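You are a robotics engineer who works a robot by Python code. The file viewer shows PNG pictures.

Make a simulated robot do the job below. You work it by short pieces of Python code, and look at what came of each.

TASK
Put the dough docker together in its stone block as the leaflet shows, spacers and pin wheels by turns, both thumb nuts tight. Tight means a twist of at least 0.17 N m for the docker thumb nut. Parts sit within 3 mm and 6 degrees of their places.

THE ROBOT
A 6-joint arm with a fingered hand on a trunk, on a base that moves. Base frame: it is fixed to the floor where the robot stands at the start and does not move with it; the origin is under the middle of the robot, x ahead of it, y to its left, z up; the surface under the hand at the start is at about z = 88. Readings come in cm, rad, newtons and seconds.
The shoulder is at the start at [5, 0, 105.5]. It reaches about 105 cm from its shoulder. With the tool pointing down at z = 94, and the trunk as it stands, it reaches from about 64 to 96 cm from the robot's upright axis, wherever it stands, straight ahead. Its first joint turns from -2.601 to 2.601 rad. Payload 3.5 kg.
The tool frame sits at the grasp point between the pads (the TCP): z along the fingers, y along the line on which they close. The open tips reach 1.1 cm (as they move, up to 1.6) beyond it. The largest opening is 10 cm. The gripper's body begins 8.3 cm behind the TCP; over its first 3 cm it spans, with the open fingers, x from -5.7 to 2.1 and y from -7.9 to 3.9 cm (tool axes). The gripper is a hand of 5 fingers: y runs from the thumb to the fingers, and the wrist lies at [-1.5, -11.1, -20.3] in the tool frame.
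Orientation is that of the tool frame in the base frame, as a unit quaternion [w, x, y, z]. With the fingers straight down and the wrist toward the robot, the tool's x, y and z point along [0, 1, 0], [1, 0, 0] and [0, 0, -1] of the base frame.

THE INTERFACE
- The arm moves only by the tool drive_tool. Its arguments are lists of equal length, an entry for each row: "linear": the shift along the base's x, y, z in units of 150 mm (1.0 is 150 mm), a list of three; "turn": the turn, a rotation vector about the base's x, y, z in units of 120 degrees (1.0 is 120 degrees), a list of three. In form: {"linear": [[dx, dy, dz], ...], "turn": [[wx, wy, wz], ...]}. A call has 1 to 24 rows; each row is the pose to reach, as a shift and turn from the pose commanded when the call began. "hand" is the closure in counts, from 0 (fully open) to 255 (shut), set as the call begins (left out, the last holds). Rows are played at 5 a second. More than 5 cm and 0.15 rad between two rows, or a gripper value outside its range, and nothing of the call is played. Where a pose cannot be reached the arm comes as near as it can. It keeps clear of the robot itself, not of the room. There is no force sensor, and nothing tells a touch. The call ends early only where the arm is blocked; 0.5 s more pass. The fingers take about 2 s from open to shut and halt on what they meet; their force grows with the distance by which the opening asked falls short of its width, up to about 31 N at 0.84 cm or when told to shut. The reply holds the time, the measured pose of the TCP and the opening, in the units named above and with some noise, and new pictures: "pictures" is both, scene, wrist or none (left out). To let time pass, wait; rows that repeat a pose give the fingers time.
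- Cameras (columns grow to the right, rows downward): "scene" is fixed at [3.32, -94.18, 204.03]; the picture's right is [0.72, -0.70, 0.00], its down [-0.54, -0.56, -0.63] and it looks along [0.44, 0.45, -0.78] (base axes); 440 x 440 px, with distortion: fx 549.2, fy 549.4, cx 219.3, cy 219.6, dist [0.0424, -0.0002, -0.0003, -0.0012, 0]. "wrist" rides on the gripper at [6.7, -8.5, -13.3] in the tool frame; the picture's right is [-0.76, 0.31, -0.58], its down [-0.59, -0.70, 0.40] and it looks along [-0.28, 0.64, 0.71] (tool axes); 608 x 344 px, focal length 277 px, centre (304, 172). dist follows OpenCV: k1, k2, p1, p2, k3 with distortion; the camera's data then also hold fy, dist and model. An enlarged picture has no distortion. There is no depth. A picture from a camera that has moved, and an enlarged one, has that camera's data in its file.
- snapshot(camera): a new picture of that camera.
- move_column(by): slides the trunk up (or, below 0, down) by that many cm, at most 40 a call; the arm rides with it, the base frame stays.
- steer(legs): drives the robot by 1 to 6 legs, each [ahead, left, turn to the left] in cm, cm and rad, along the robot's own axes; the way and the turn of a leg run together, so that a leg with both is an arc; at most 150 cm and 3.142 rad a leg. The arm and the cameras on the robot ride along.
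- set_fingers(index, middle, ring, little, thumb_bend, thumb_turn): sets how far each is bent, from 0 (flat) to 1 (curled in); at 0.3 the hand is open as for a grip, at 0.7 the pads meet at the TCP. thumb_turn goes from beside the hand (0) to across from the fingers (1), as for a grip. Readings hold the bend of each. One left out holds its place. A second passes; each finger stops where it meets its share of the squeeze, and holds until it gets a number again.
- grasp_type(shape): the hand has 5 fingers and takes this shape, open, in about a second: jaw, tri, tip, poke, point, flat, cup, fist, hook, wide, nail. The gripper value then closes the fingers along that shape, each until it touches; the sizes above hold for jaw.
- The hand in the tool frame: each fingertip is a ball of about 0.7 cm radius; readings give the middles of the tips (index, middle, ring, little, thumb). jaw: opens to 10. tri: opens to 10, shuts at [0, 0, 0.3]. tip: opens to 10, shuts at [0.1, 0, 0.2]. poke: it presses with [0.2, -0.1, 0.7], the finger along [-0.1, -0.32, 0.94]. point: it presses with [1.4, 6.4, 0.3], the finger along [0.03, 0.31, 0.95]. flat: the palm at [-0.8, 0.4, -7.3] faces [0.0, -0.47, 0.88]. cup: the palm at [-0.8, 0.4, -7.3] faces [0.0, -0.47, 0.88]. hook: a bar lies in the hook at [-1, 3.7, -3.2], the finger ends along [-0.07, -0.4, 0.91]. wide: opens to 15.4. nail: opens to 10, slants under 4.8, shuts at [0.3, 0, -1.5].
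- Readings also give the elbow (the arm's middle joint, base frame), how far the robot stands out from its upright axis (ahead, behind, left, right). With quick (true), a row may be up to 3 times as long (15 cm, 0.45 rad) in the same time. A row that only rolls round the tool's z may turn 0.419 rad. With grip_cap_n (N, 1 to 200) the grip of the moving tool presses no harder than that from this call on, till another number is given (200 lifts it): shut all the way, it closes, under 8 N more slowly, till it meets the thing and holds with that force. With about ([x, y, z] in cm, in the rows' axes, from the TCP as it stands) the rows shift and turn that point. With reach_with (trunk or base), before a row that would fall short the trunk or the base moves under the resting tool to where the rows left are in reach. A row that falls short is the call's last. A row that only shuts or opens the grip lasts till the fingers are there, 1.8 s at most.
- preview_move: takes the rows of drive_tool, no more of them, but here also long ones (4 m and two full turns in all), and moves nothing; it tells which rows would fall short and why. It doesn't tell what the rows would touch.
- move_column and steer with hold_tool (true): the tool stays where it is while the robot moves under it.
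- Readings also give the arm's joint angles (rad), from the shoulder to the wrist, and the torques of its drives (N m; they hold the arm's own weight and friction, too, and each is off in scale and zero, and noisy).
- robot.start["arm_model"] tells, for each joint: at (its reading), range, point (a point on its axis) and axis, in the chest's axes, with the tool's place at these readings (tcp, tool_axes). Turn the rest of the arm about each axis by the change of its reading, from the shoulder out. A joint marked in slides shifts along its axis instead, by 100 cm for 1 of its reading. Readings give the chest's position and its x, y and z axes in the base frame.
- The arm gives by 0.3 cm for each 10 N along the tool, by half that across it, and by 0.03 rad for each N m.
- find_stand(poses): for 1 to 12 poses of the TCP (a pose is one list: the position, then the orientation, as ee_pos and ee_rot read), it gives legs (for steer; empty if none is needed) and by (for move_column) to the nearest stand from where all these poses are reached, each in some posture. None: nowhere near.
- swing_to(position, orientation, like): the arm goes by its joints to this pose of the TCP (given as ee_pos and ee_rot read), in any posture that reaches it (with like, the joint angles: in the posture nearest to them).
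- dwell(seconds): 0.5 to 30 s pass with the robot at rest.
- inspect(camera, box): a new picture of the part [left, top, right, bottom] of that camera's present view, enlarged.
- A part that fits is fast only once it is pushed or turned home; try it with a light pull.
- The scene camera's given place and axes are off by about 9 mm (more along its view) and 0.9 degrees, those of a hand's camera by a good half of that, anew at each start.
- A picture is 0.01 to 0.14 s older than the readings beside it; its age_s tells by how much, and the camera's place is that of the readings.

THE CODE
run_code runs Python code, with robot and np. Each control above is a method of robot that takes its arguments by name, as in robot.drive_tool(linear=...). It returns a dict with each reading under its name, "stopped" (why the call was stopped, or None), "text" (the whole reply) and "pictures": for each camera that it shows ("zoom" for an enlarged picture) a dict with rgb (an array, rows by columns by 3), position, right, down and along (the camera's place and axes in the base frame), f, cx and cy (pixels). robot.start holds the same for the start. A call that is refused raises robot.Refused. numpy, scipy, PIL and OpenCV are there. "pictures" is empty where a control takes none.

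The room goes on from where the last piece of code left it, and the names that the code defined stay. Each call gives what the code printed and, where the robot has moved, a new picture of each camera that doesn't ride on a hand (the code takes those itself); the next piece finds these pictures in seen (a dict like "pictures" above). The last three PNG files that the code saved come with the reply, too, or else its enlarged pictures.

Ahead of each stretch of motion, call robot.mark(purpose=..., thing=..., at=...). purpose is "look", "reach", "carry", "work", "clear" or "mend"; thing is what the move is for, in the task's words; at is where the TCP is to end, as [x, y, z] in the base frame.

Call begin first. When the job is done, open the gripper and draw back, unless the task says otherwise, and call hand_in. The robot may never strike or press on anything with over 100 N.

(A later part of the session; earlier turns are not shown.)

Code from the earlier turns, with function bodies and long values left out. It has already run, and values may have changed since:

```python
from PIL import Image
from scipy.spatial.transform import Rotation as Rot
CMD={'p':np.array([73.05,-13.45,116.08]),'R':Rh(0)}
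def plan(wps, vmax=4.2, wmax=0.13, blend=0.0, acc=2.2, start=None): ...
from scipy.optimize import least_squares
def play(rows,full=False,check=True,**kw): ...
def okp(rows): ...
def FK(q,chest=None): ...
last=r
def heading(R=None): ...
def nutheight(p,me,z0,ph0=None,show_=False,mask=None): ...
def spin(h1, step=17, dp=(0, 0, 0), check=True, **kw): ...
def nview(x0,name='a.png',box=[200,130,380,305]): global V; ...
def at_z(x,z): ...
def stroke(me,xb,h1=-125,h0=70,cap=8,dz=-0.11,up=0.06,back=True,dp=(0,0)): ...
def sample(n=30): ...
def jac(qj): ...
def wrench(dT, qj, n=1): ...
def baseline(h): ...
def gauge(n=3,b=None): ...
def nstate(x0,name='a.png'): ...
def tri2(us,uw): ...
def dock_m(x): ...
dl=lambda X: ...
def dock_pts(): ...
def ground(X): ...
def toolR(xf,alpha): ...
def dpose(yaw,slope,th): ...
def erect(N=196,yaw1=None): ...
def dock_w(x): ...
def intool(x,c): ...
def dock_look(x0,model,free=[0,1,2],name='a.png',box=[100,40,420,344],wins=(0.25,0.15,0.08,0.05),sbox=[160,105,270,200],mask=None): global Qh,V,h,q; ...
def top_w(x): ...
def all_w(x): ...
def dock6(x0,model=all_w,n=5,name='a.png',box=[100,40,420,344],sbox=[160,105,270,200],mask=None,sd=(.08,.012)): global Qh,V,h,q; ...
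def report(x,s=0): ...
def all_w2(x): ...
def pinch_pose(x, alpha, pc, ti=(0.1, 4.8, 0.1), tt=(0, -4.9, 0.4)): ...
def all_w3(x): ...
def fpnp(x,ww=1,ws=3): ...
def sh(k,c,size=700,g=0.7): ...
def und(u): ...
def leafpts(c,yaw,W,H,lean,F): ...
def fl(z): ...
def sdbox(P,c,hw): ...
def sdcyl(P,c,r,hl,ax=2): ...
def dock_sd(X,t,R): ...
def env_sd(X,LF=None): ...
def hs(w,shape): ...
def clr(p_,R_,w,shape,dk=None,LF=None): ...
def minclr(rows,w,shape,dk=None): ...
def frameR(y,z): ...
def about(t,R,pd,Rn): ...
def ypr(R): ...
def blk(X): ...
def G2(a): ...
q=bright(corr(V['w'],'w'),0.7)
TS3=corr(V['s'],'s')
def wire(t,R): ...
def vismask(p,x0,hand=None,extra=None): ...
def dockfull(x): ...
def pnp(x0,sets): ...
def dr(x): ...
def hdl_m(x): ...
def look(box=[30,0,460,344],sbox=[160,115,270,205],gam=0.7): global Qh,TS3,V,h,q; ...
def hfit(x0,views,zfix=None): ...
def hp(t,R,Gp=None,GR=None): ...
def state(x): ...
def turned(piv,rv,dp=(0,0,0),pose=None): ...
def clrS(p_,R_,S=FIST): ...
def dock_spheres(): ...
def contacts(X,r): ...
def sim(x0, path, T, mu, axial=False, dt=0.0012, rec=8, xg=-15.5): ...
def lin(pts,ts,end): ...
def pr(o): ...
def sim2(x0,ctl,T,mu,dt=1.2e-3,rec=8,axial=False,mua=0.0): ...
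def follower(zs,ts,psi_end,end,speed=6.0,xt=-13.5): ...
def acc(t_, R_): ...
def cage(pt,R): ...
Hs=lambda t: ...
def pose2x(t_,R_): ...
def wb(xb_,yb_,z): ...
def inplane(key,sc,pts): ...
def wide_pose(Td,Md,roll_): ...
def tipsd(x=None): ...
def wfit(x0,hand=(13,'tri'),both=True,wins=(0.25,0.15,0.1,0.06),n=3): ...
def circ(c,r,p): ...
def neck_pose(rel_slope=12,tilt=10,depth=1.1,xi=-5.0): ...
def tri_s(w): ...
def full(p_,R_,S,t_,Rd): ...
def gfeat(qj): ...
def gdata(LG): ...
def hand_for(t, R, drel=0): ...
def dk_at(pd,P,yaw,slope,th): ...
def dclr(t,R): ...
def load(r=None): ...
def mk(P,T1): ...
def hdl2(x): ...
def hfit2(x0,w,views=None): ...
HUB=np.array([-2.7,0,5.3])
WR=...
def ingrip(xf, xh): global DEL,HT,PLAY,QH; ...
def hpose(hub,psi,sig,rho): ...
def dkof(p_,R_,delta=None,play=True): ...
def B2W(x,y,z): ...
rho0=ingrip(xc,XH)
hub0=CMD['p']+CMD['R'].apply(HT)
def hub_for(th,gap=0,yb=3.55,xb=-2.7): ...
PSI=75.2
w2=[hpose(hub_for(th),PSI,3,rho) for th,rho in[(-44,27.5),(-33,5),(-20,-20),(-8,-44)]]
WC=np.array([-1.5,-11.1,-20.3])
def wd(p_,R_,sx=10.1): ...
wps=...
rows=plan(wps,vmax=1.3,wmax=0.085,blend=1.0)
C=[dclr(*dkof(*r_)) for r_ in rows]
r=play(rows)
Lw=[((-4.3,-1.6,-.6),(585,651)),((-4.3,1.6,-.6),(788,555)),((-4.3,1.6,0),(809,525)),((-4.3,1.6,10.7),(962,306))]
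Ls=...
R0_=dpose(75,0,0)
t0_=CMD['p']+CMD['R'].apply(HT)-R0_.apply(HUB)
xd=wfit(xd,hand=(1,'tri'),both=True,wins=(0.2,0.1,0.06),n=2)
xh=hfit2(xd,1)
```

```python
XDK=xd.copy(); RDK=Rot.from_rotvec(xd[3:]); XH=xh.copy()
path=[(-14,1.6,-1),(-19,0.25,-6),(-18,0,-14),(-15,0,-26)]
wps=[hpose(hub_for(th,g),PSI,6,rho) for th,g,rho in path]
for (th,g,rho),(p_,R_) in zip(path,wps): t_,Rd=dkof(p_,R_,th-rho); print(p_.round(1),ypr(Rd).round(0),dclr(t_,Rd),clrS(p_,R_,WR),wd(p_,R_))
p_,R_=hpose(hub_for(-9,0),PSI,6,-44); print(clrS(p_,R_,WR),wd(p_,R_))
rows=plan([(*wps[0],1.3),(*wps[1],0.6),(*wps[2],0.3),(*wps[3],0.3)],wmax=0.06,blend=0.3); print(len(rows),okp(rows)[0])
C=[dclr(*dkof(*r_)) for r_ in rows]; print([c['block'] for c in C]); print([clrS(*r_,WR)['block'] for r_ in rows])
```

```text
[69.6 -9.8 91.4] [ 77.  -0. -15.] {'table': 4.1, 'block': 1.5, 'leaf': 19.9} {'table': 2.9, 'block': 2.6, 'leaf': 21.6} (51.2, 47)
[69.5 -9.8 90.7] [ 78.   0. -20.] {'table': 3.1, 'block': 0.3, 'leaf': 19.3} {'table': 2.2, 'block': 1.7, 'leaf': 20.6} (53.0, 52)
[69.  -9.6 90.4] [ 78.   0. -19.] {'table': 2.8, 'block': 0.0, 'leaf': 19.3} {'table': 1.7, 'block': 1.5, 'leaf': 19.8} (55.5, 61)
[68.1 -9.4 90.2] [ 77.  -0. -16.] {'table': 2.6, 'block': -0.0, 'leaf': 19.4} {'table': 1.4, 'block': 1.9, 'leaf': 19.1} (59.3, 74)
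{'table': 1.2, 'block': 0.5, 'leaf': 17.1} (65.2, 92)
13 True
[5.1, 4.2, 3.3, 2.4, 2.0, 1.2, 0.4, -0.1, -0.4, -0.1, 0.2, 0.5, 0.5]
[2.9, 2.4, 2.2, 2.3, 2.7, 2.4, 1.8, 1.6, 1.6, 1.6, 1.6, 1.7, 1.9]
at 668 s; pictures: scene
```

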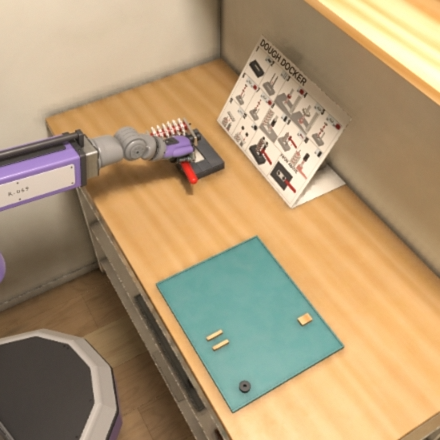

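```python
robot.mark(purpose='mend',thing='docker (roll it in the grip on the block)',at=rows[-1][0].round(1).tolist())
r=play(rows); print(r['fingertips'],r['bend'],load(),r['joint angles']); look(sbox=[135,100,245,210])
```

```text
t 670.6 pos [68.08, -9.36, 90.5] err [0.01 0.06 0.25] rot(deg) [-0.7  -0.95 -0.17] w 0.02 stopped None
[[0.86, -0.32, -0.06], [-1.16, -1.49, -0.37], [-2.3, -1.94, -5.83], [-3.25, -1.79, -6.23], [0.08, 1.2, -0.41]] [0.74, 0.79, 1.0, 1.0, 0.71, 1.0] {1: (-0.34, 0.588), 4: (-0.07, 0.029), 5: (-0.59, 0.003), 6: (-0.05, 0.005)} [0.213, 1.447, 0.0, 0.108, 0.122, -1.274, -0.382]
[[0.86, -0.32, -0.06], [-1.16, -1.49, -0.37], [-2.3, -1.94, -5.83], [-3.25, -1.79, -6.23], [0.08, 1.2, -0.41]]
at 671 s; pictures: scene, a.png, b.png
```

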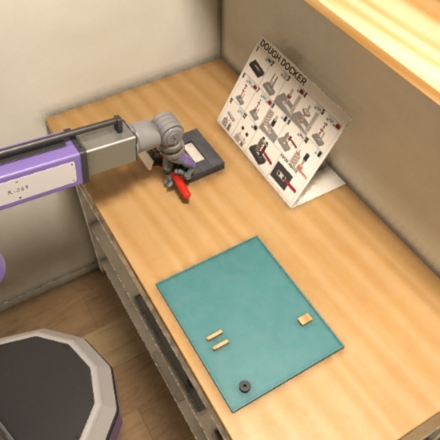

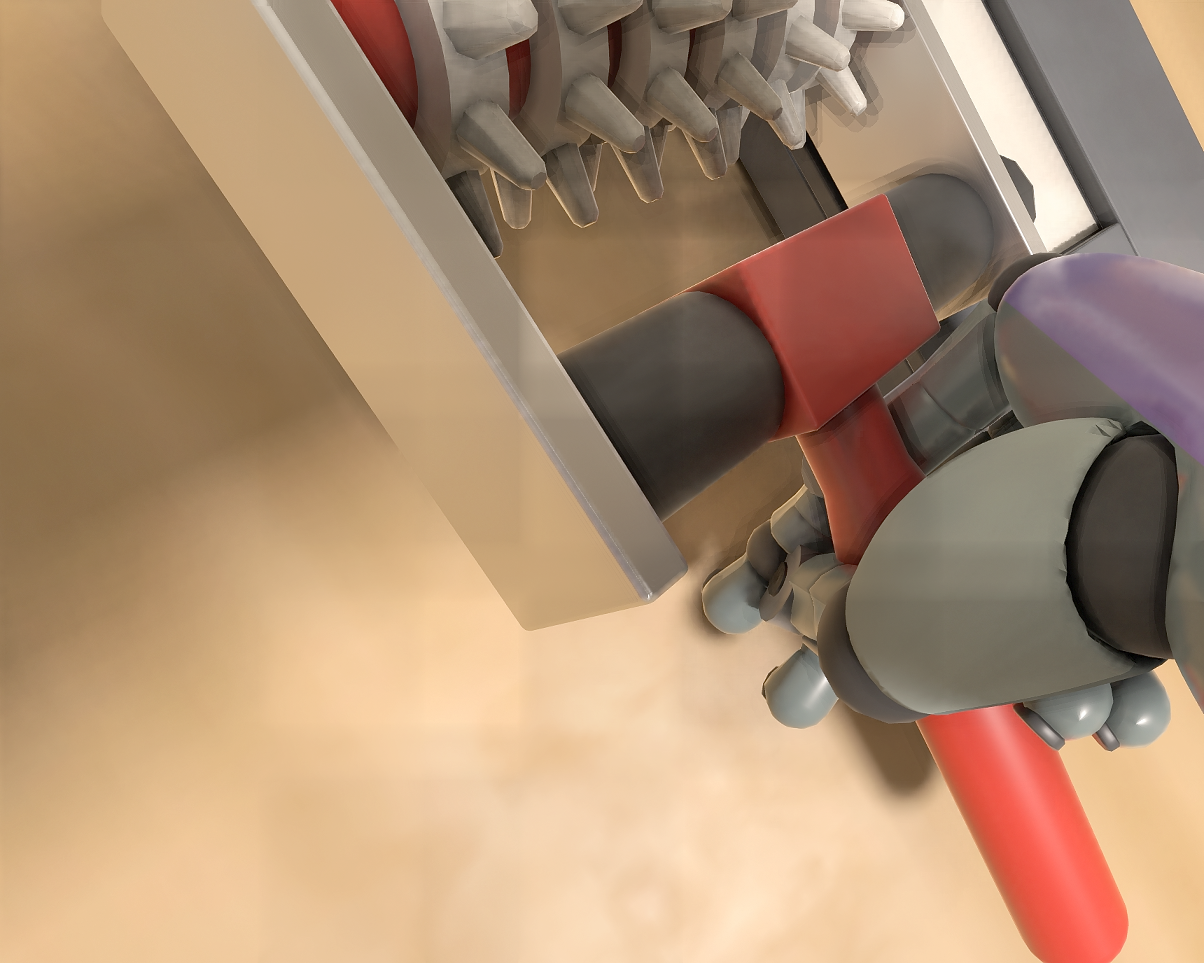

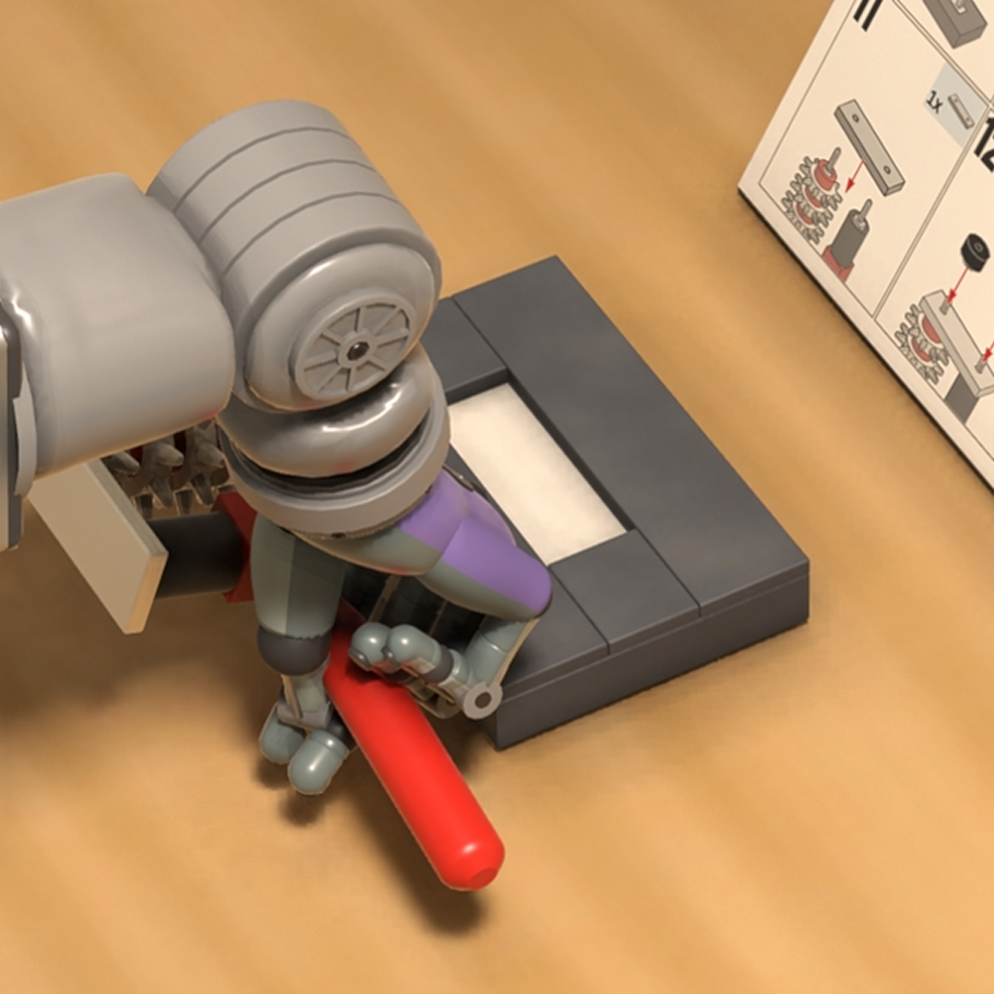

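```python
t_,Rd=dkof(CMD['p'],CMD['R'],9)
Lw=[((-4.3,-1.6,-.6),(527,631)),((-4.3,1.6,-.6),(649,603)),((-4.3,1.6,0),(688,569)),((4.3,-1.6,-.6),(103,12))]
Ls=[((-4.3,1.6,-.6),(152,559)),((-4.3,1.6,0),(168,554)),((-4.3,-1.6,-.6),(125,634)),((-4.3,-1.6,0),(142,630))]
xe=pnp(np.r_[t_,Rd.as_rotvec()],[(q,.7,.3,Lw),(TS3,1.5,1,Ls)]); dr(xe)
xe=wfit(xe,hand=(1,'tri'),both=False,wins=(0.2,0.1,0.06),n=2); state(xe)
xh=hfit2(xe,1); state(xh); ingrip(xe,xh); Re=Rot.from_rotvec(xe[3:]); print('nut rim',blk(xe[:3]+Re.apply([-2.7,-1.25,12.75])).round(2),'plate edge',blk(xe[:3]+Re.apply([[-4.3,-1.6,11.3],[4.3,-1.6,11.3]])).round(2),'hub',blk(xe[:3]+Re.apply(HUB)).round(2))
```

```text
rms 1.33 max 3.3
[66.78 -1.72 97.  ] yaw,slope,th [ 76.    2.5 -20.7] handle [ 69.69 -10.18  94.83] top [76.81 -4.04 93.12]
score 297 [66.77 -1.74 97.05] yaw,slope,th [ 76.5   2.8 -21.6] handle [ 69.72 -10.16  94.76] top [76.76 -3.94 92.99]
table 3.14 at [-4.3 -1.6 11.3]
block 0.09 at [-4.3 -1.6 11.3]
leaf 19.23 at [-4.3  1.6 11.3]
handle in tool [array([-0.3 , -0.19, -4.63]), array([-5.86, -2.22, -3.66])] axes in tool [[0.93, 0.34, -0.16], [-0.13, -0.11, -0.99], [-0.35, 0.93, -0.05]]
score 263 [66.85 -1.78 97.27] yaw,slope,th [ 73.7   9.4 -20.8] handle [ 69.5  -10.05  94.21] top [76.9  -4.05 93.41]
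table 3.08 at [-4.3 -1.6 11.3]
block 0.03 at [-4.3 -1.6 11.3]
leaf 19.27 at [-4.3  1.6 11.3]
handle in tool [array([-0.2 , -0.14, -4.12]), array([-5.61, -2.09, -2.42])] axes in tool [[0.9, 0.32, -0.28], [-0.24, -0.17, -0.96], [-0.36, 0.93, -0.07]]
rho -26.2 delta 5.4 hub in tool [ 3.82  1.13 -5.54] axis in tool [ 0.9   0.33 -0.28] play [ 1.1  0.2 -7.1]
nut rim [-2.39  3.72 -0.04] plate edge [[-4.04  5.15  0.09]
 [ 4.55  5.37  0.51]] hub [-2.75 10.17  3.86]
at 671 s; pictures: a.png, c.png, b.png
```

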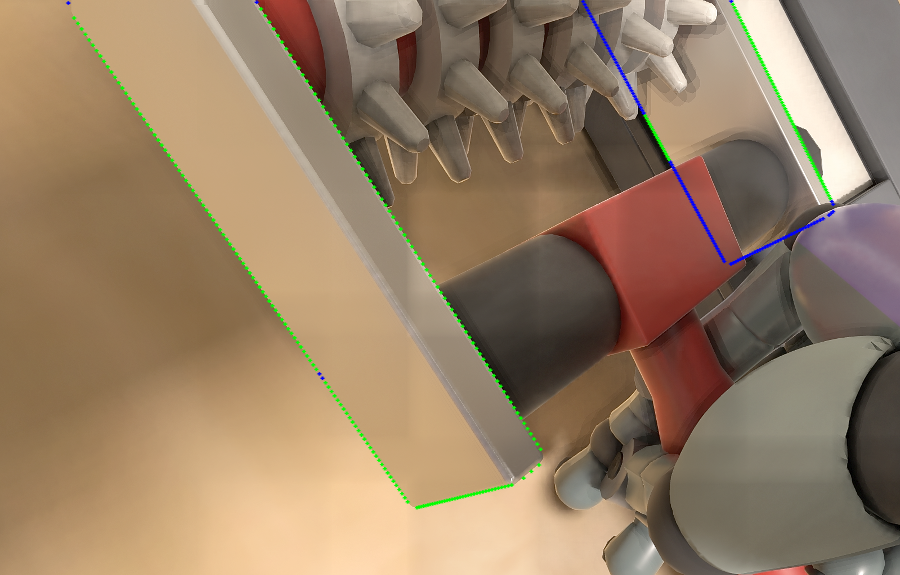

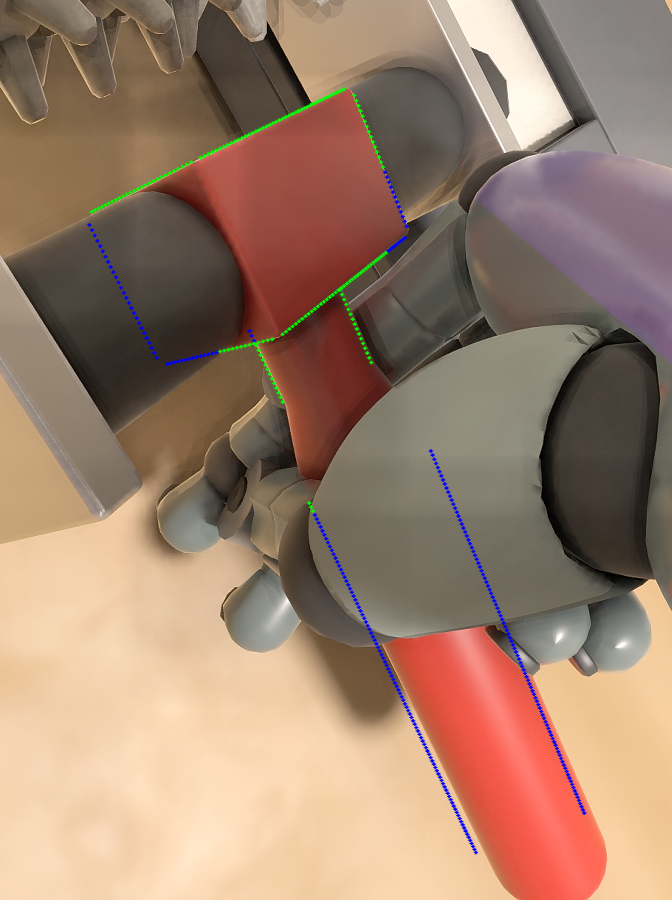

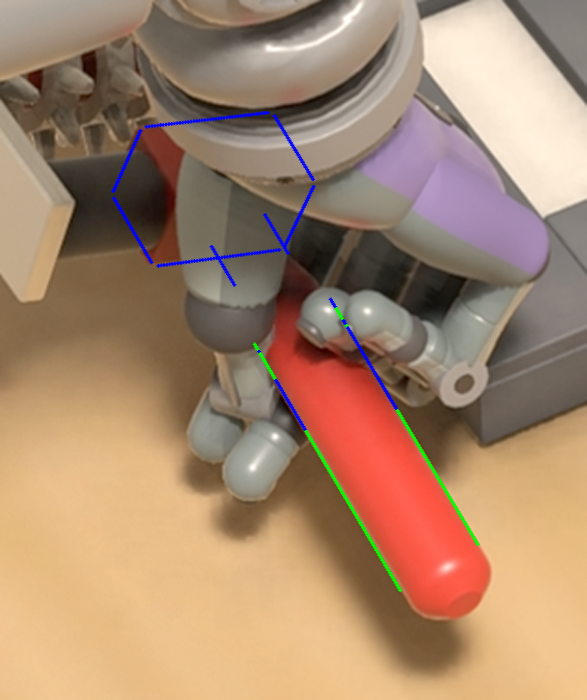

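```python
XDK=xe.copy(); RDK=Rot.from_rotvec(xe[3:]); XH=xh.copy()
for rho in(55,60,65,70,75):
    p_,R_=hpose(B2W(-2.7,0,4.7),PSI,2,rho); X=p_+R_.apply(WR[:,:3]); o=env_sd(X); t_,Rd=dkof(p_,R_,90-rho,False)
    print(rho,p_.round(1),{k:(round(float((v-WR[:,3]).min()),1),WR[(v-WR[:,3]).argmin()].tolist()) for k,v in o.items() if k!='leaf'},wd(p_,R_),{k:v for k,v in full(p_,R_,WR,t_,Rd).items() if k in('top','slv','nut','hub')})
print({k:v for k,v in full(CMD['p'],CMD['R'],WR,xe[:3],RDK).items()})
```

```text
55 [ 82.9 -14.   93.4] {'table': (1.6, [6.7, -8.5, -13.3, 2.4]), 'block': (0.2, [0.5, -5.8, -7.5, 1.9])} (56.5, 25) {'top': 0.24, 'slv': -1.02, 'hub': 0.04, 'nut': 0.83}
60 [ 83.1 -14.1  93.7] {'table': (0.5, [6.7, -8.5, -13.3, 2.4]), 'block': (-0.3, [0.5, -5.8, -7.5, 1.9])} (57.2, 31) {'top': 0.73, 'slv': -0.96, 'hub': 0.01, 'nut': 1.33}
65 [ 83.2 -14.1  94.1] {'table': (-0.5, [6.7, -8.5, -13.3, 2.4]), 'block': (-0.8, [0.5, -5.8, -7.5, 1.9])} (58.0, 38) {'top': 1.15, 'slv': -0.86, 'hub': -0.04, 'nut': 1.75}
70 [ 83.4 -14.2  94.4] {'table': (-1.4, [6.7, -8.5, -13.3, 2.4]), 'block': (-1.3, [0.5, -5.8, -7.5, 1.9])} (59.0, 44) {'top': 1.22, 'slv': -0.73, 'hub': -0.11, 'nut': 1.84}
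75 [ 83.4 -14.2  94.8] {'table': (-3.0, [-1.5, -11.1, -20.3, 5.6]), 'block': (-1.7, [0.5, -5.8, -7.5, 1.9])} (60.1, 50) {'top': 1.32, 'slv': -0.57, 'hub': -0.2, 'nut': 1.96}
{'table': 1.43, 'block': 1.87, 'leaf': 19.06, 'base': 1.99, 'top': 1.6, 'slv': -0.19, 'hub': -0.35, 'whl': 3.29, 'hdl': -0.52, 'nut': 2.32, 'stud': 6.44}
at 671 s; pictures: none, as the robot has not moved
```

```python
hb=blk(xe[:3]+RDK.apply(HUB))
path=[(B2W(-2.95,10.3,3.55),-35),(B2W(-3.2,10.45,3.2),-44)]
wps=[hpose(h_,74,9.4,rho) for h_,rho in path]
for (h_,rho),(p_,R_) in zip(path,wps): print(p_.round(1),clrS(p_,R_,WR),wd(p_,R_))
rows=plan(wps,vmax=0.3,wmax=0.05,blend=0.2); print(len(rows),okp(rows)[0],(rows[0][0]-CMD['p']).round(2))
robot.mark(purpose='mend',thing='docker (roll it in the grip on the block)',at=rows[-1][0].round(1).tolist())
r=play(rows); print(r['fingertips'],r['bend'],load(),r['joint angles']); look(box=[0,0,460,344],sbox=[135,100,245,210])
```

```text
[67.3 -9.5 90.2] {'table': 1.3, 'block': 1.8, 'leaf': 18.0} (62.1, 83)
[66.6 -9.6 90.3] {'table': 1.2, 'block': 0.8, 'leaf': 17.2} (65.1, 91)
7 True [-0.21 -0.02 -0.01]
t 672.4 pos [66.67, -9.67, 90.5] err [ 0.06 -0.07  0.24] rot(deg) [-0.64 -1.31  0.16] w 0.02 stopped None
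[[0.95, -0.21, -0.06], [-1.16, -1.49, -0.37], [-2.3, -1.94, -5.83], [-3.25, -1.79, -6.23], [0.15, 1.29, -0.39]] [0.74, 0.79, 1.0, 1.0, 0.71, 1.0] {1: (-1.16, 0.574), 4: (-0.42, 0.032), 5: (-0.65, -0.067), 6: (-0.01, 0.005)} [0.227, 1.442, 0.0, 0.166, 0.141, -1.578, -0.419]
[[0.95, -0.21, -0.06], [-1.16, -1.49, -0.37], [-2.3, -1.94, -5.83], [-3.25, -1.79, -6.23], [0.15, 1.29, -0.39]]
at 672 s; pictures: scene, a.png, b.png
```

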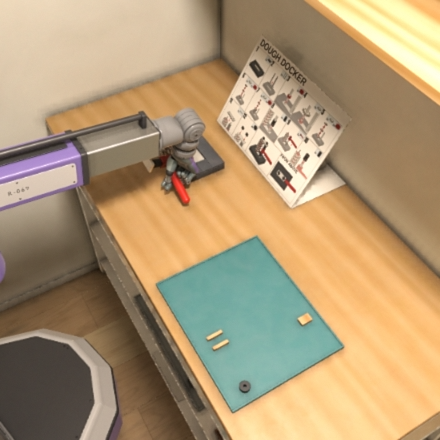

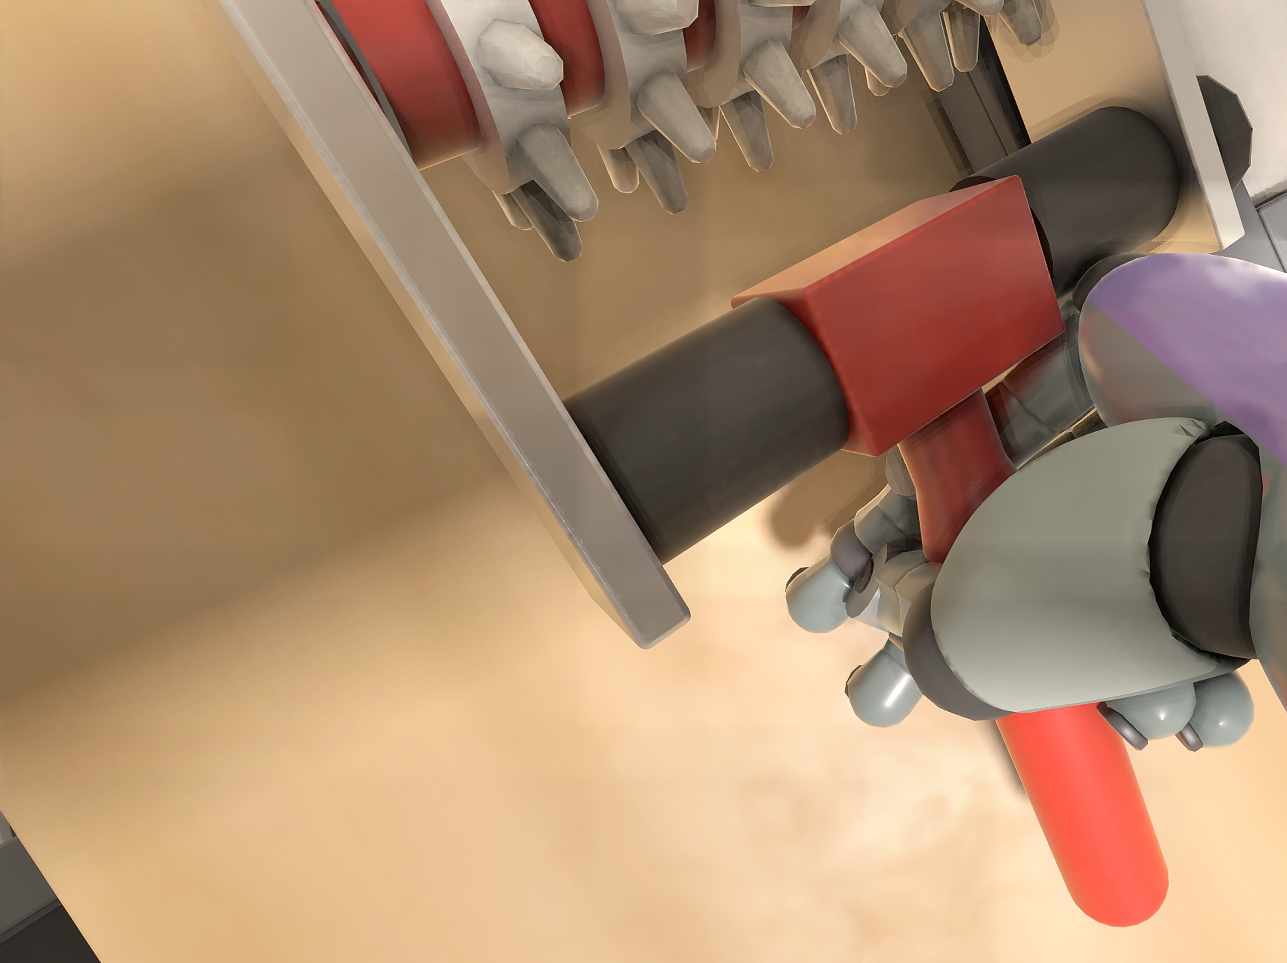

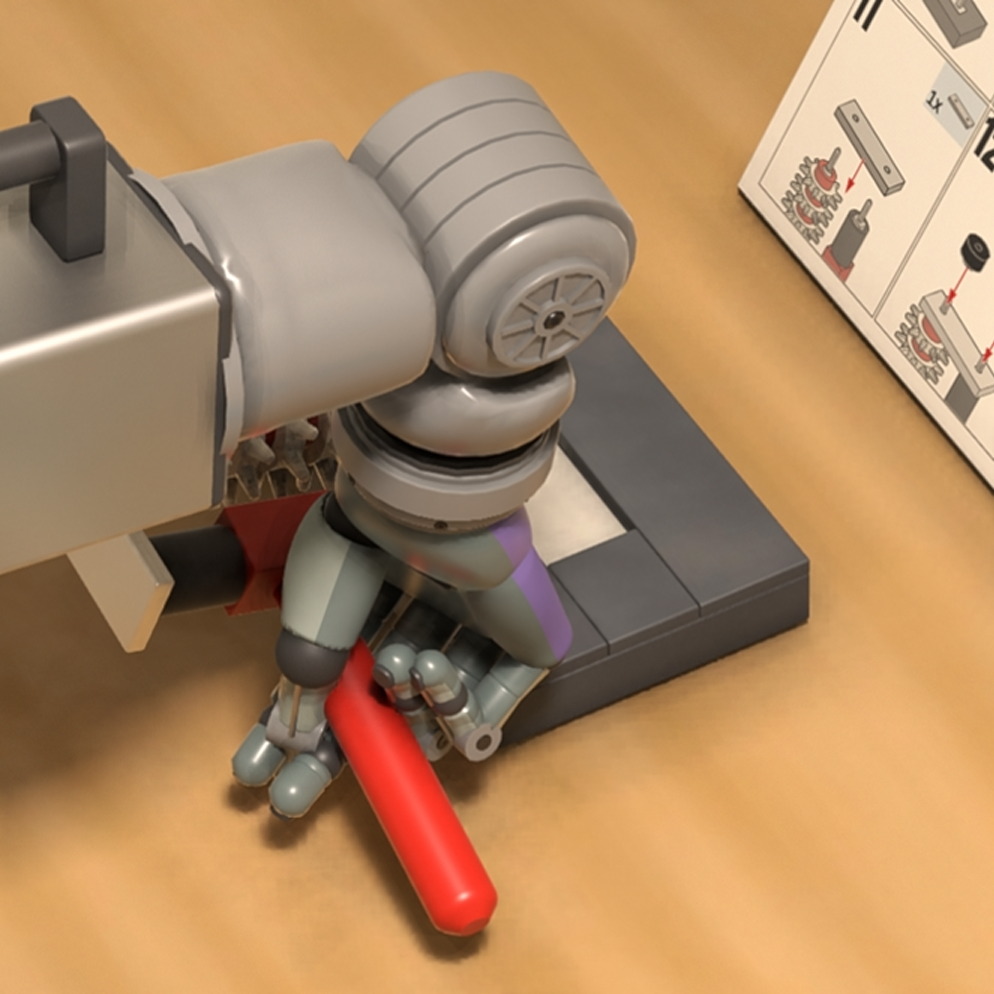

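```python
Lw=[((-4.3,1.6,-.6),(645,650)),((-4.3,1.6,0),(690,619)),((-4.3,-1.6,-.6),(583,588)),((-4.3,1.6,10.7),(1223,250)),((-4.3,1.6,11.3),(1244,235))]
Ls=[((-4.3,1.6,-.6),(158,588)),((-4.3,1.6,0),(174,583)),((-4.3,-1.6,-.6),(128,653)),((-4.3,-1.6,0),(144,649))]
xf_=pnp(xe,[(q,.7,.3,Lw),(TS3,1.5,1,Ls)]); dr(xf_)
xf_=wfit(xf_,hand=(1,'tri'),both=False,wins=(0.15,0.1,0.06),n=2); state(xf_)
xh=hfit2(xf_,1); state(xh); ingrip(xf_,xh); Re=Rot.from_rotvec(xf_[3:]); print('nut rim',blk(xf_[:3]+Re.apply([-2.7,-1.25,12.75])).round(2),'plate edge',blk(xf_[:3]+Re.apply([[-4.3,-1.6,11.3],[4.3,-1.6,11.3]])).round(2),'hub',blk(xf_[:3]+Re.apply(HUB)).round(2))
print({k:v for k,v in full(CMD['p'],CMD['R'],WR,xf_[:3],Re).items()})
```

```text
rms 0.98 max 3.1
[66.56 -2.16 97.22] yaw,slope,th [ 74.7  14.1 -19.6] handle [ 69.44 -10.15  93.67] top [76.79 -4.03 93.65]
score 251 [66.54 -2.28 97.34] yaw,slope,th [ 75.7  11.1 -21.1] handle [ 69.49 -10.35  94.04] top [76.68 -4.07 93.46]
table 3.01 at [-4.3 -1.6 11.3]
block -0.04 at [-4.3 -1.6 11.3]
leaf 19.29 at [-4.3  1.6 11.3]
handle in tool [array([ 0.  , -0.15, -4.74]), array([-5.48, -1.89, -3.02])] axes in tool [[0.91, 0.29, -0.29], [-0.14, -0.44, -0.89], [-0.38, 0.85, -0.36]]
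score 304 [66.57 -2.24 97.23] yaw,slope,th [ 73.   18.4 -18.1] handle [ 69.33 -10.1   93.31] top [76.88 -4.27 93.99]
table 1.45 at [-16.4  -1.    5.6]
block 0.01 at [-4.3 -1.6 11.3]
leaf 19.33 at [-4.3  1.6 11.3]
handle in tool [array([ 0.13,  0.22, -4.15]), array([-5.19, -1.13, -1.74])] axes in tool [[0.89, 0.23, -0.4], [-0.24, -0.53, -0.82], [-0.4, 0.82, -0.41]]
rho -46.3 delta 28.2 hub in tool [ 3.99  0.86 -6.15] axis in tool [ 0.89  0.22 -0.39] play [ 3.7  0.1 -7.7]
nut rim [-2.26  3.78  0.08] plate edge [[-3.88  5.24 -0.04]
 [ 4.56  5.34  1.62]] hub [-3.07 10.27  3.85]
{'table': 1.17, 'block': 0.77, 'leaf': 17.16, 'base': 2.74, 'top': 0.89, 'slv': -0.66, 'hub': 0.03, 'whl': 3.16, 'hdl': -0.25, 'nut': 1.59, 'stud': 5.73}
at 672 s; pictures: a.png, c.png, b.png
```

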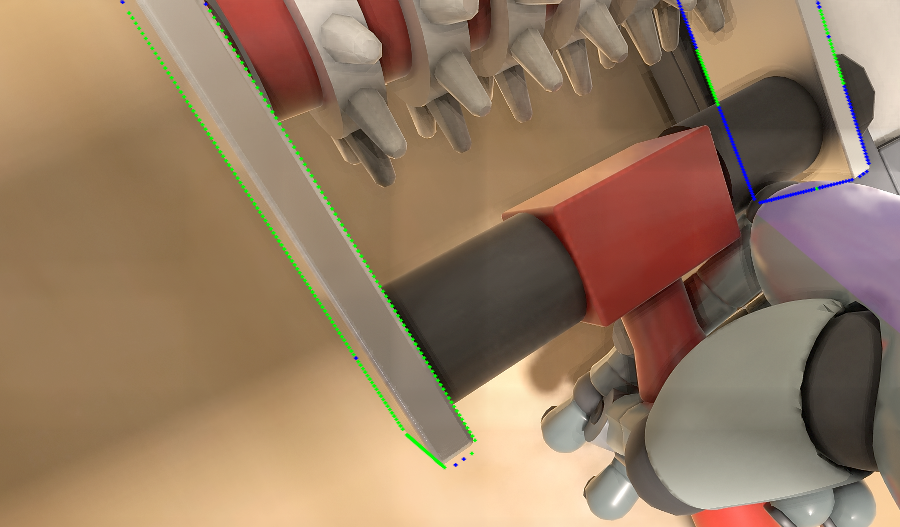

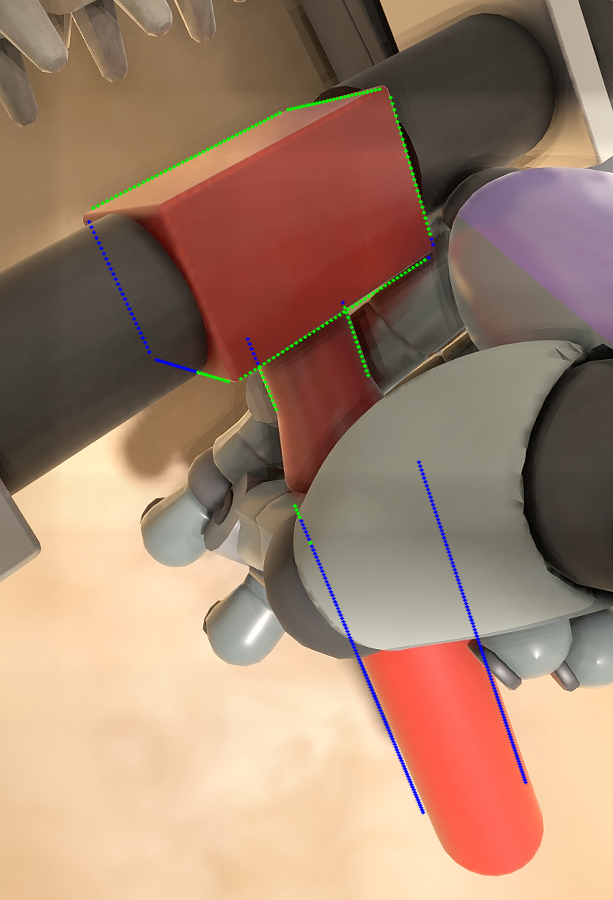

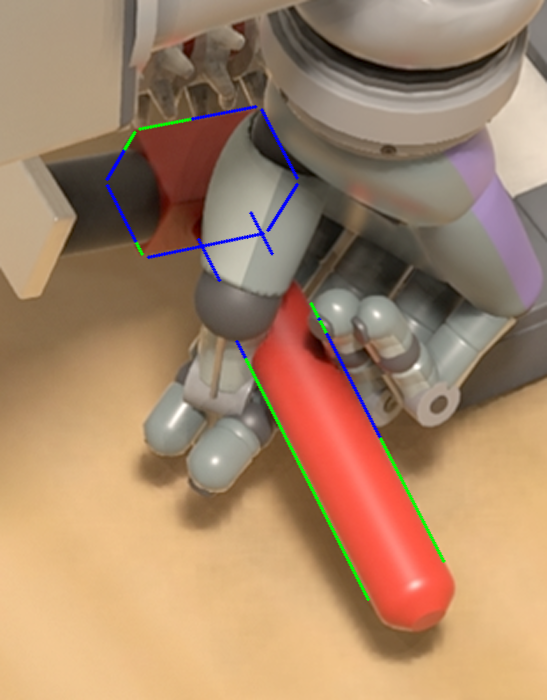

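```python
XDK=xf_.copy(); RDK=Rot.from_rotvec(xf_[3:]); XH=xh.copy()
CH=(np.array(last['chest position']),np.array(last['chest axes']))
def ik(p_,R_,q0):
    idx=[0,1,3,4,5,6]
    def f(z):
        q_=np.zeros(7); q_[idx]=z; p,R=FK(q_,CH); return np.r_[(p-p_)/10,(Rot.from_matrix(R)*R_.inv()).as_rotvec(),(z-np.array(q0)[idx])*1e-3]
    s_=least_squares(f,np.array(q0,float)[idx]); q_=np.zeros(7); q_[idx]=s_.x; return q_
def ikpath(rows,pr_=True):
    q_=np.array(last['joint angles']); out=[]
    for p_,R_ in rows: q_=ik(p_,R_,q_); out.append(q_)
    return np.array(out)
hub1=CMD['p']+CMD['R'].apply(HT)
for psi_mid in(74,55,95):
    way=[(hub1+[0,0,1.6],73,16,-38),(B2W(-2.9,7.5,8.5),(73+psi_mid)/2,12,-10),(B2W(-2.7,2.5,9.5),psi_mid,9,22),(B2W(-2.7,1.0,9.3),psi_mid,8,38),(B2W(-2.7,0.3,8.6),75,7,52)]
    wps=[hpose(*w) for w in way]; rows=plan(wps,vmax=1.2,wmax=0.09,blend=0.8); Q_=ikpath(rows)
    print(psi_mid,len(rows),okp(rows)[0],'min|q5|',abs(Q_[:,5]).min().round(2),'max step',abs(np.diff(Q_,axis=0)).max(0).round(2),'end',Q_[-1].round(2),'min slide',Q_[:,3].min().round(3))
    print(Q_[10:,4:].round(2).tolist())
```

```text
74 20 True min|q5| 0.31 max step [0.01 0.03 0.   0.02 0.37 0.09 0.37] end [ 0.1   1.21  0.    0.07 -2.28 -0.45  2.03] min slide 0.054
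[[-0.21, -0.72, -0.05], [-0.29, -0.62, 0.03], [-0.4, -0.54, 0.14], [-0.55, -0.45, 0.29], [-0.76, -0.38, 0.5], [-1.05, -0.32, 0.8], [-1.42, -0.31, 1.16], [-1.79, -0.33, 1.54], [-2.09, -0.38, 1.84], [-2.28, -0.45, 2.03]]
55 23 True min|q5| 0.45 max step [0.03 0.03 0.   0.02 0.23 0.08 0.21] end [ 0.1   1.21  0.    0.07 -2.28 -0.45  2.03] min slide 0.057
[[-0.39, -0.88, 0.27], [-0.5, -0.83, 0.38], [-0.62, -0.8, 0.51], [-0.76, -0.77, 0.66], [-0.9, -0.75, 0.8], [-1.05, -0.73, 0.95], [-1.21, -0.72, 1.1], [-1.37, -0.72, 1.25], [-1.5, -0.68, 1.36], [-1.65, -0.6, 1.48], [-1.82, -0.53, 1.63], [-2.05, -0.48, 1.82], [-2.28, -0.45, 2.03]]
95 23 False min|q5| 0.07 max step [0.03 0.03 0.   0.01 1.07 0.11 1.04] end [ 0.1   1.21  0.    0.07  4.   -0.45 -4.25] min slide 0.065
[[0.16, -0.74, -0.57], [0.2, -0.65, -0.63], [0.27, -0.56, -0.69], [0.35, -0.48, -0.78], [0.46, -0.39, -0.89], [0.63, -0.29, -1.05], [0.96, -0.2, -1.35], [1.44, -0.13, -1.82], [2.48, -0.07, -2.83], [3.55, -0.13, -3.88], [3.82, -0.24, -4.13], [3.94, -0.35, -4.21], [4.0, -0.45, -4.25]]
at 672 s; pictures: scene
```

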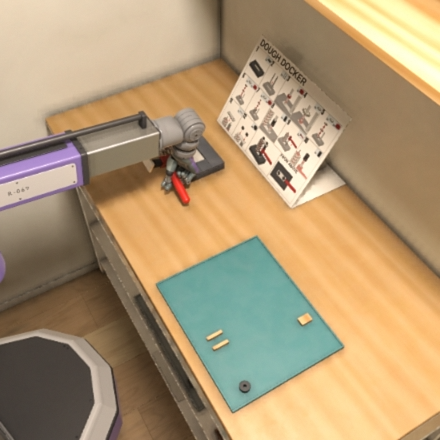

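```python
way=[(hub1+[0,0,1.8],73,16.5,-39),(B2W(-2.9,8.0,8.3),74,12,-15),(B2W(-2.7,5.0,9.4),74,10,5)]
wps=[hpose(*w) for w in way]; rows=plan(wps,vmax=1.0,wmax=0.08,blend=0.8)
print(len(rows),[dclr(*dkof(*r_))['block'] for r_ in rows],[min(clrS(*r_,WR).values()) for r_ in rows])
robot.mark(purpose='mend',thing='docker (roll it upright over the pocket)',at=rows[-1][0].round(1).tolist())
r=play(rows); print(r['fingertips'],r['bend'],load(),r['joint angles']); look(box=[0,0,460,344],sbox=[135,90,245,200])
```

```text
12 [1.4, 2.6, 3.6, 4.6, 5.3, 5.8, 6.2, 6.4, 6.4, 6.2, 5.8, 5.5] [2.1, 2.8, 2.6, 2.7, 3.0, 3.3, 3.2, 3.1, 3.2, 3.5, 3.6, 3.8]
t 675.4 pos [75.0, -12.18, 95.44] err [ 0.06 -0.17 -0.02] rot(deg) [-1.05 -0.4  -0.37] w 0.02 stopped None
[[0.88, 0.07, 0.03], [-1.0, -1.07, -0.22], [-2.39, -1.83, -5.62], [-3.18, -1.69, -6.01], [0.1, 1.1, -0.44]] [0.73, 0.77, 1.0, 1.0, 0.71, 1.0] {1: (2.23, 0.66), 4: (0.09, -0.028), 5: (0.51, 0.118), 6: (0.27, 0.001)} [0.143, 1.466, 0.0, 0.061, -0.223, -0.768, -0.058]
[[0.88, 0.07, 0.03], [-1.0, -1.07, -0.22], [-2.39, -1.83, -5.62], [-3.18, -1.69, -6.01], [0.1, 1.1, -0.44]]
at 681 s; pictures: scene, a.png, b.png
```

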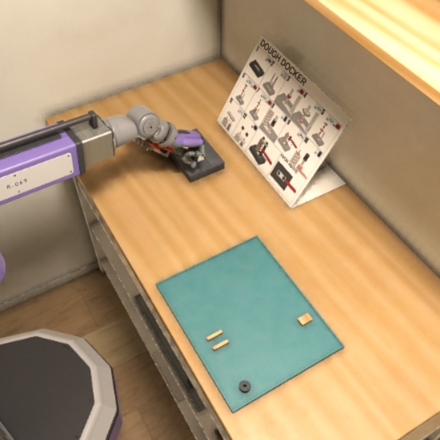

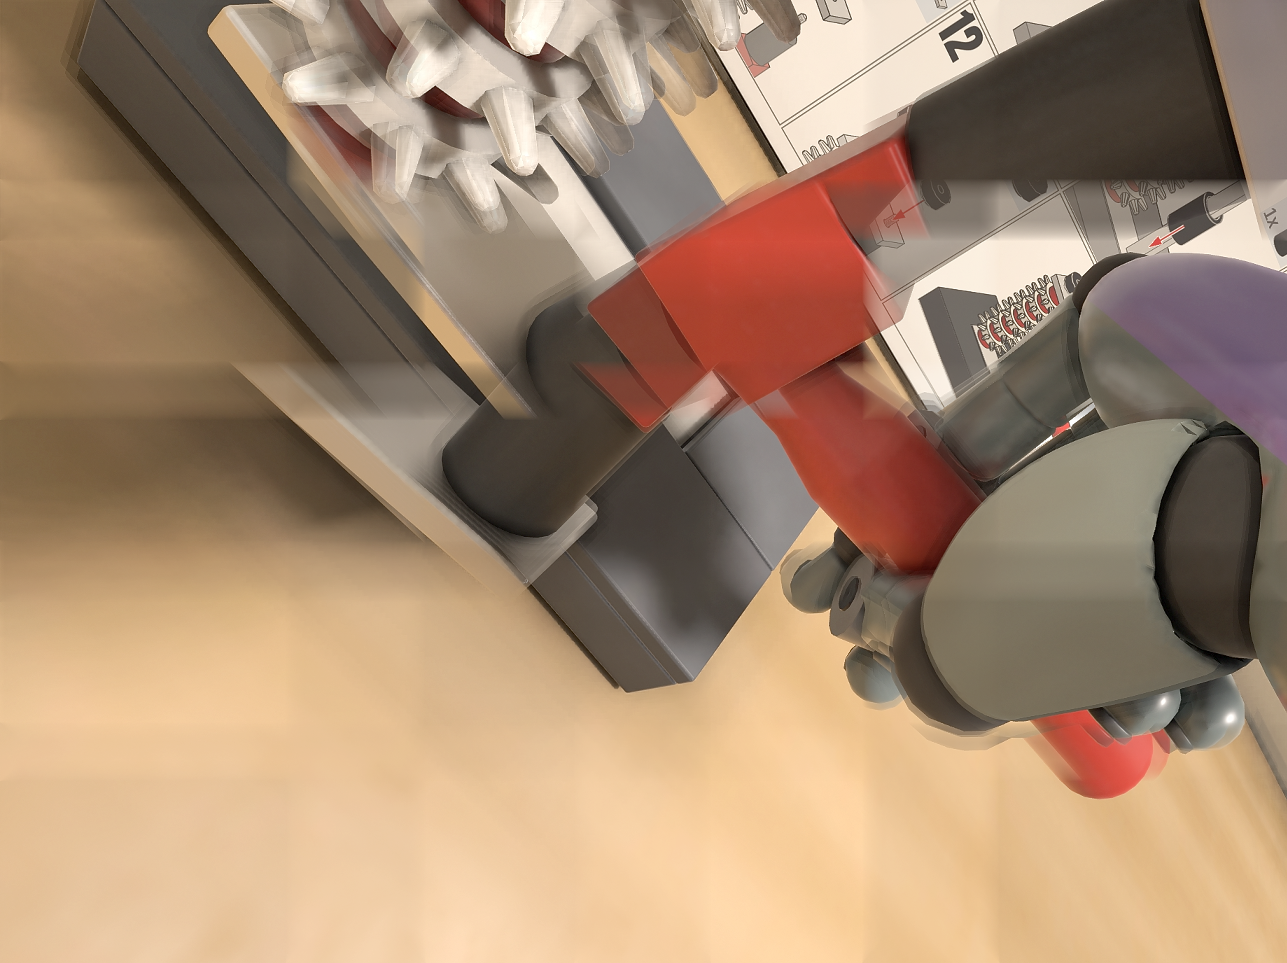

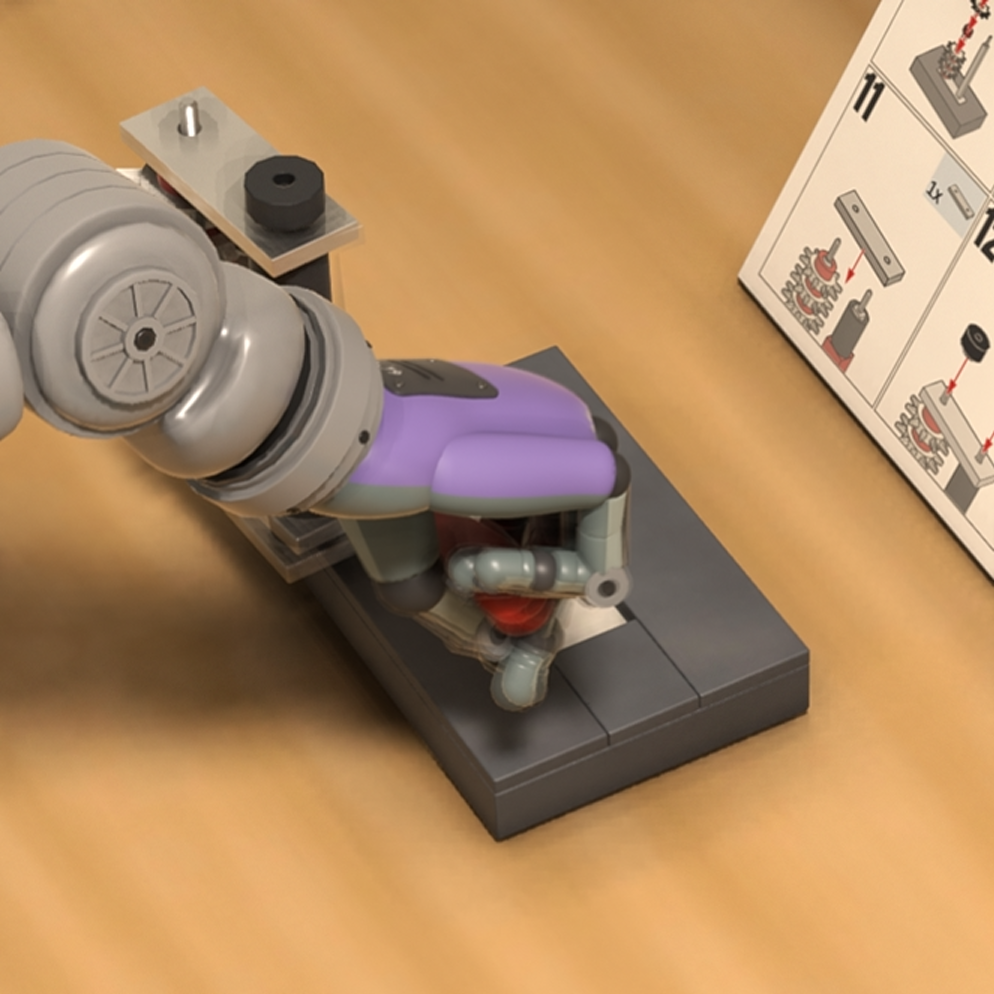

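```python
a=robot.snapshot(camera='wrist')['pictures']['wrist']; b=robot.inspect(camera='scene',box=[135,90,245,200])['pictures']['zoom']
Image.fromarray(a['rgb']).resize((1216,688),Image.LANCZOS).save('a.png'); Image.fromarray(b['rgb']).resize((880,880),Image.LANCZOS).save('b.png')
```

```text
at 683 s; pictures: a.png, b.png
```

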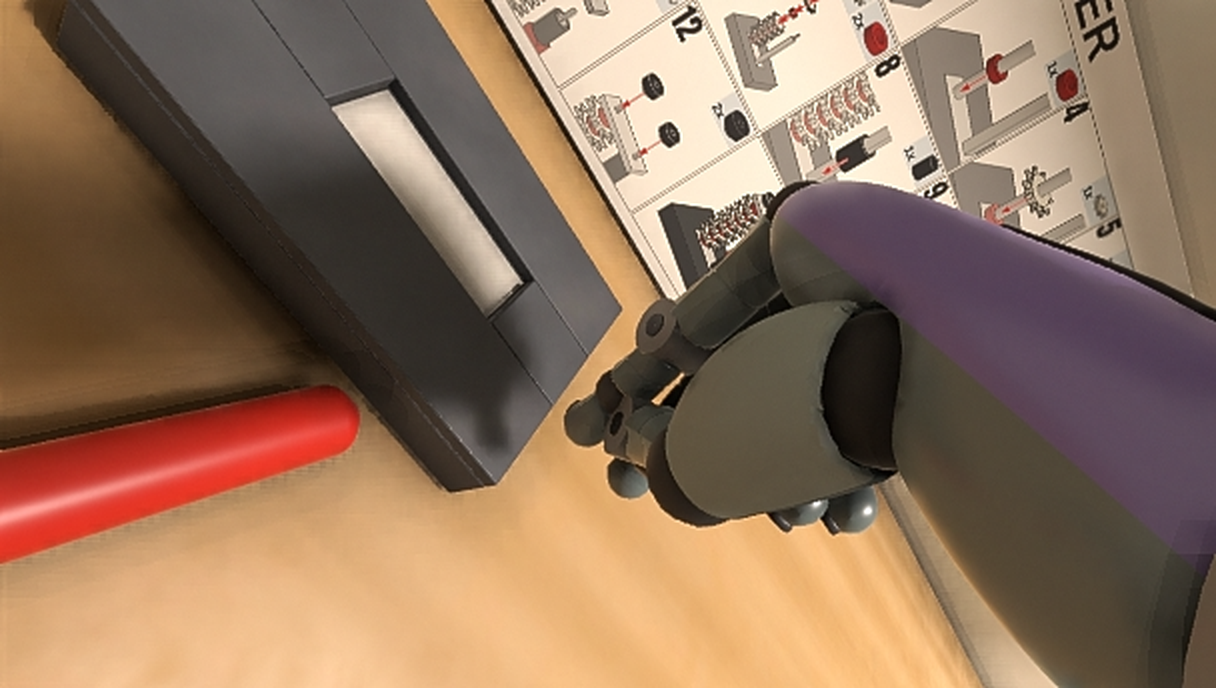

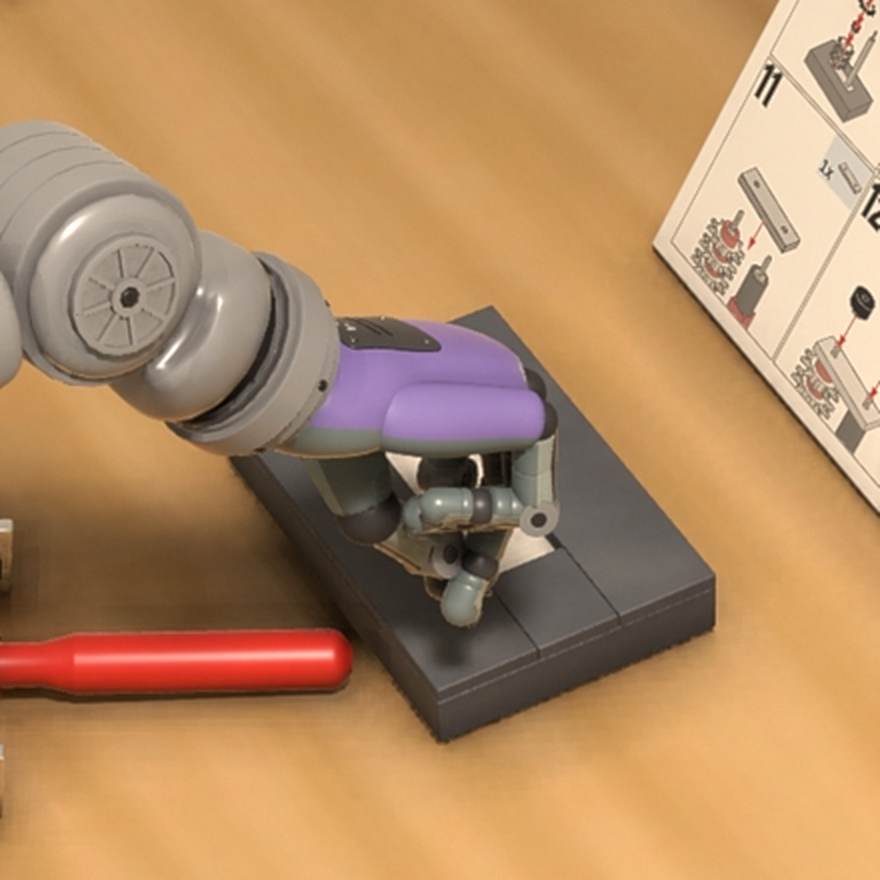

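```python
b=robot.snapshot(camera='scene')['pictures']['scene']; Image.fromarray(b['rgb']).resize((880,880),Image.LANCZOS).save('c.png')
look(box=[0,0,460,344],sbox=[85,110,215,220])
```

```text
[[0.88, 0.07, 0.03], [-1.0, -1.07, -0.22], [-2.39, -1.83, -5.62], [-3.18, -1.69, -6.01], [0.1, 1.1, -0.44]]
at 690 s; pictures: c.png, a.png, b.png
```

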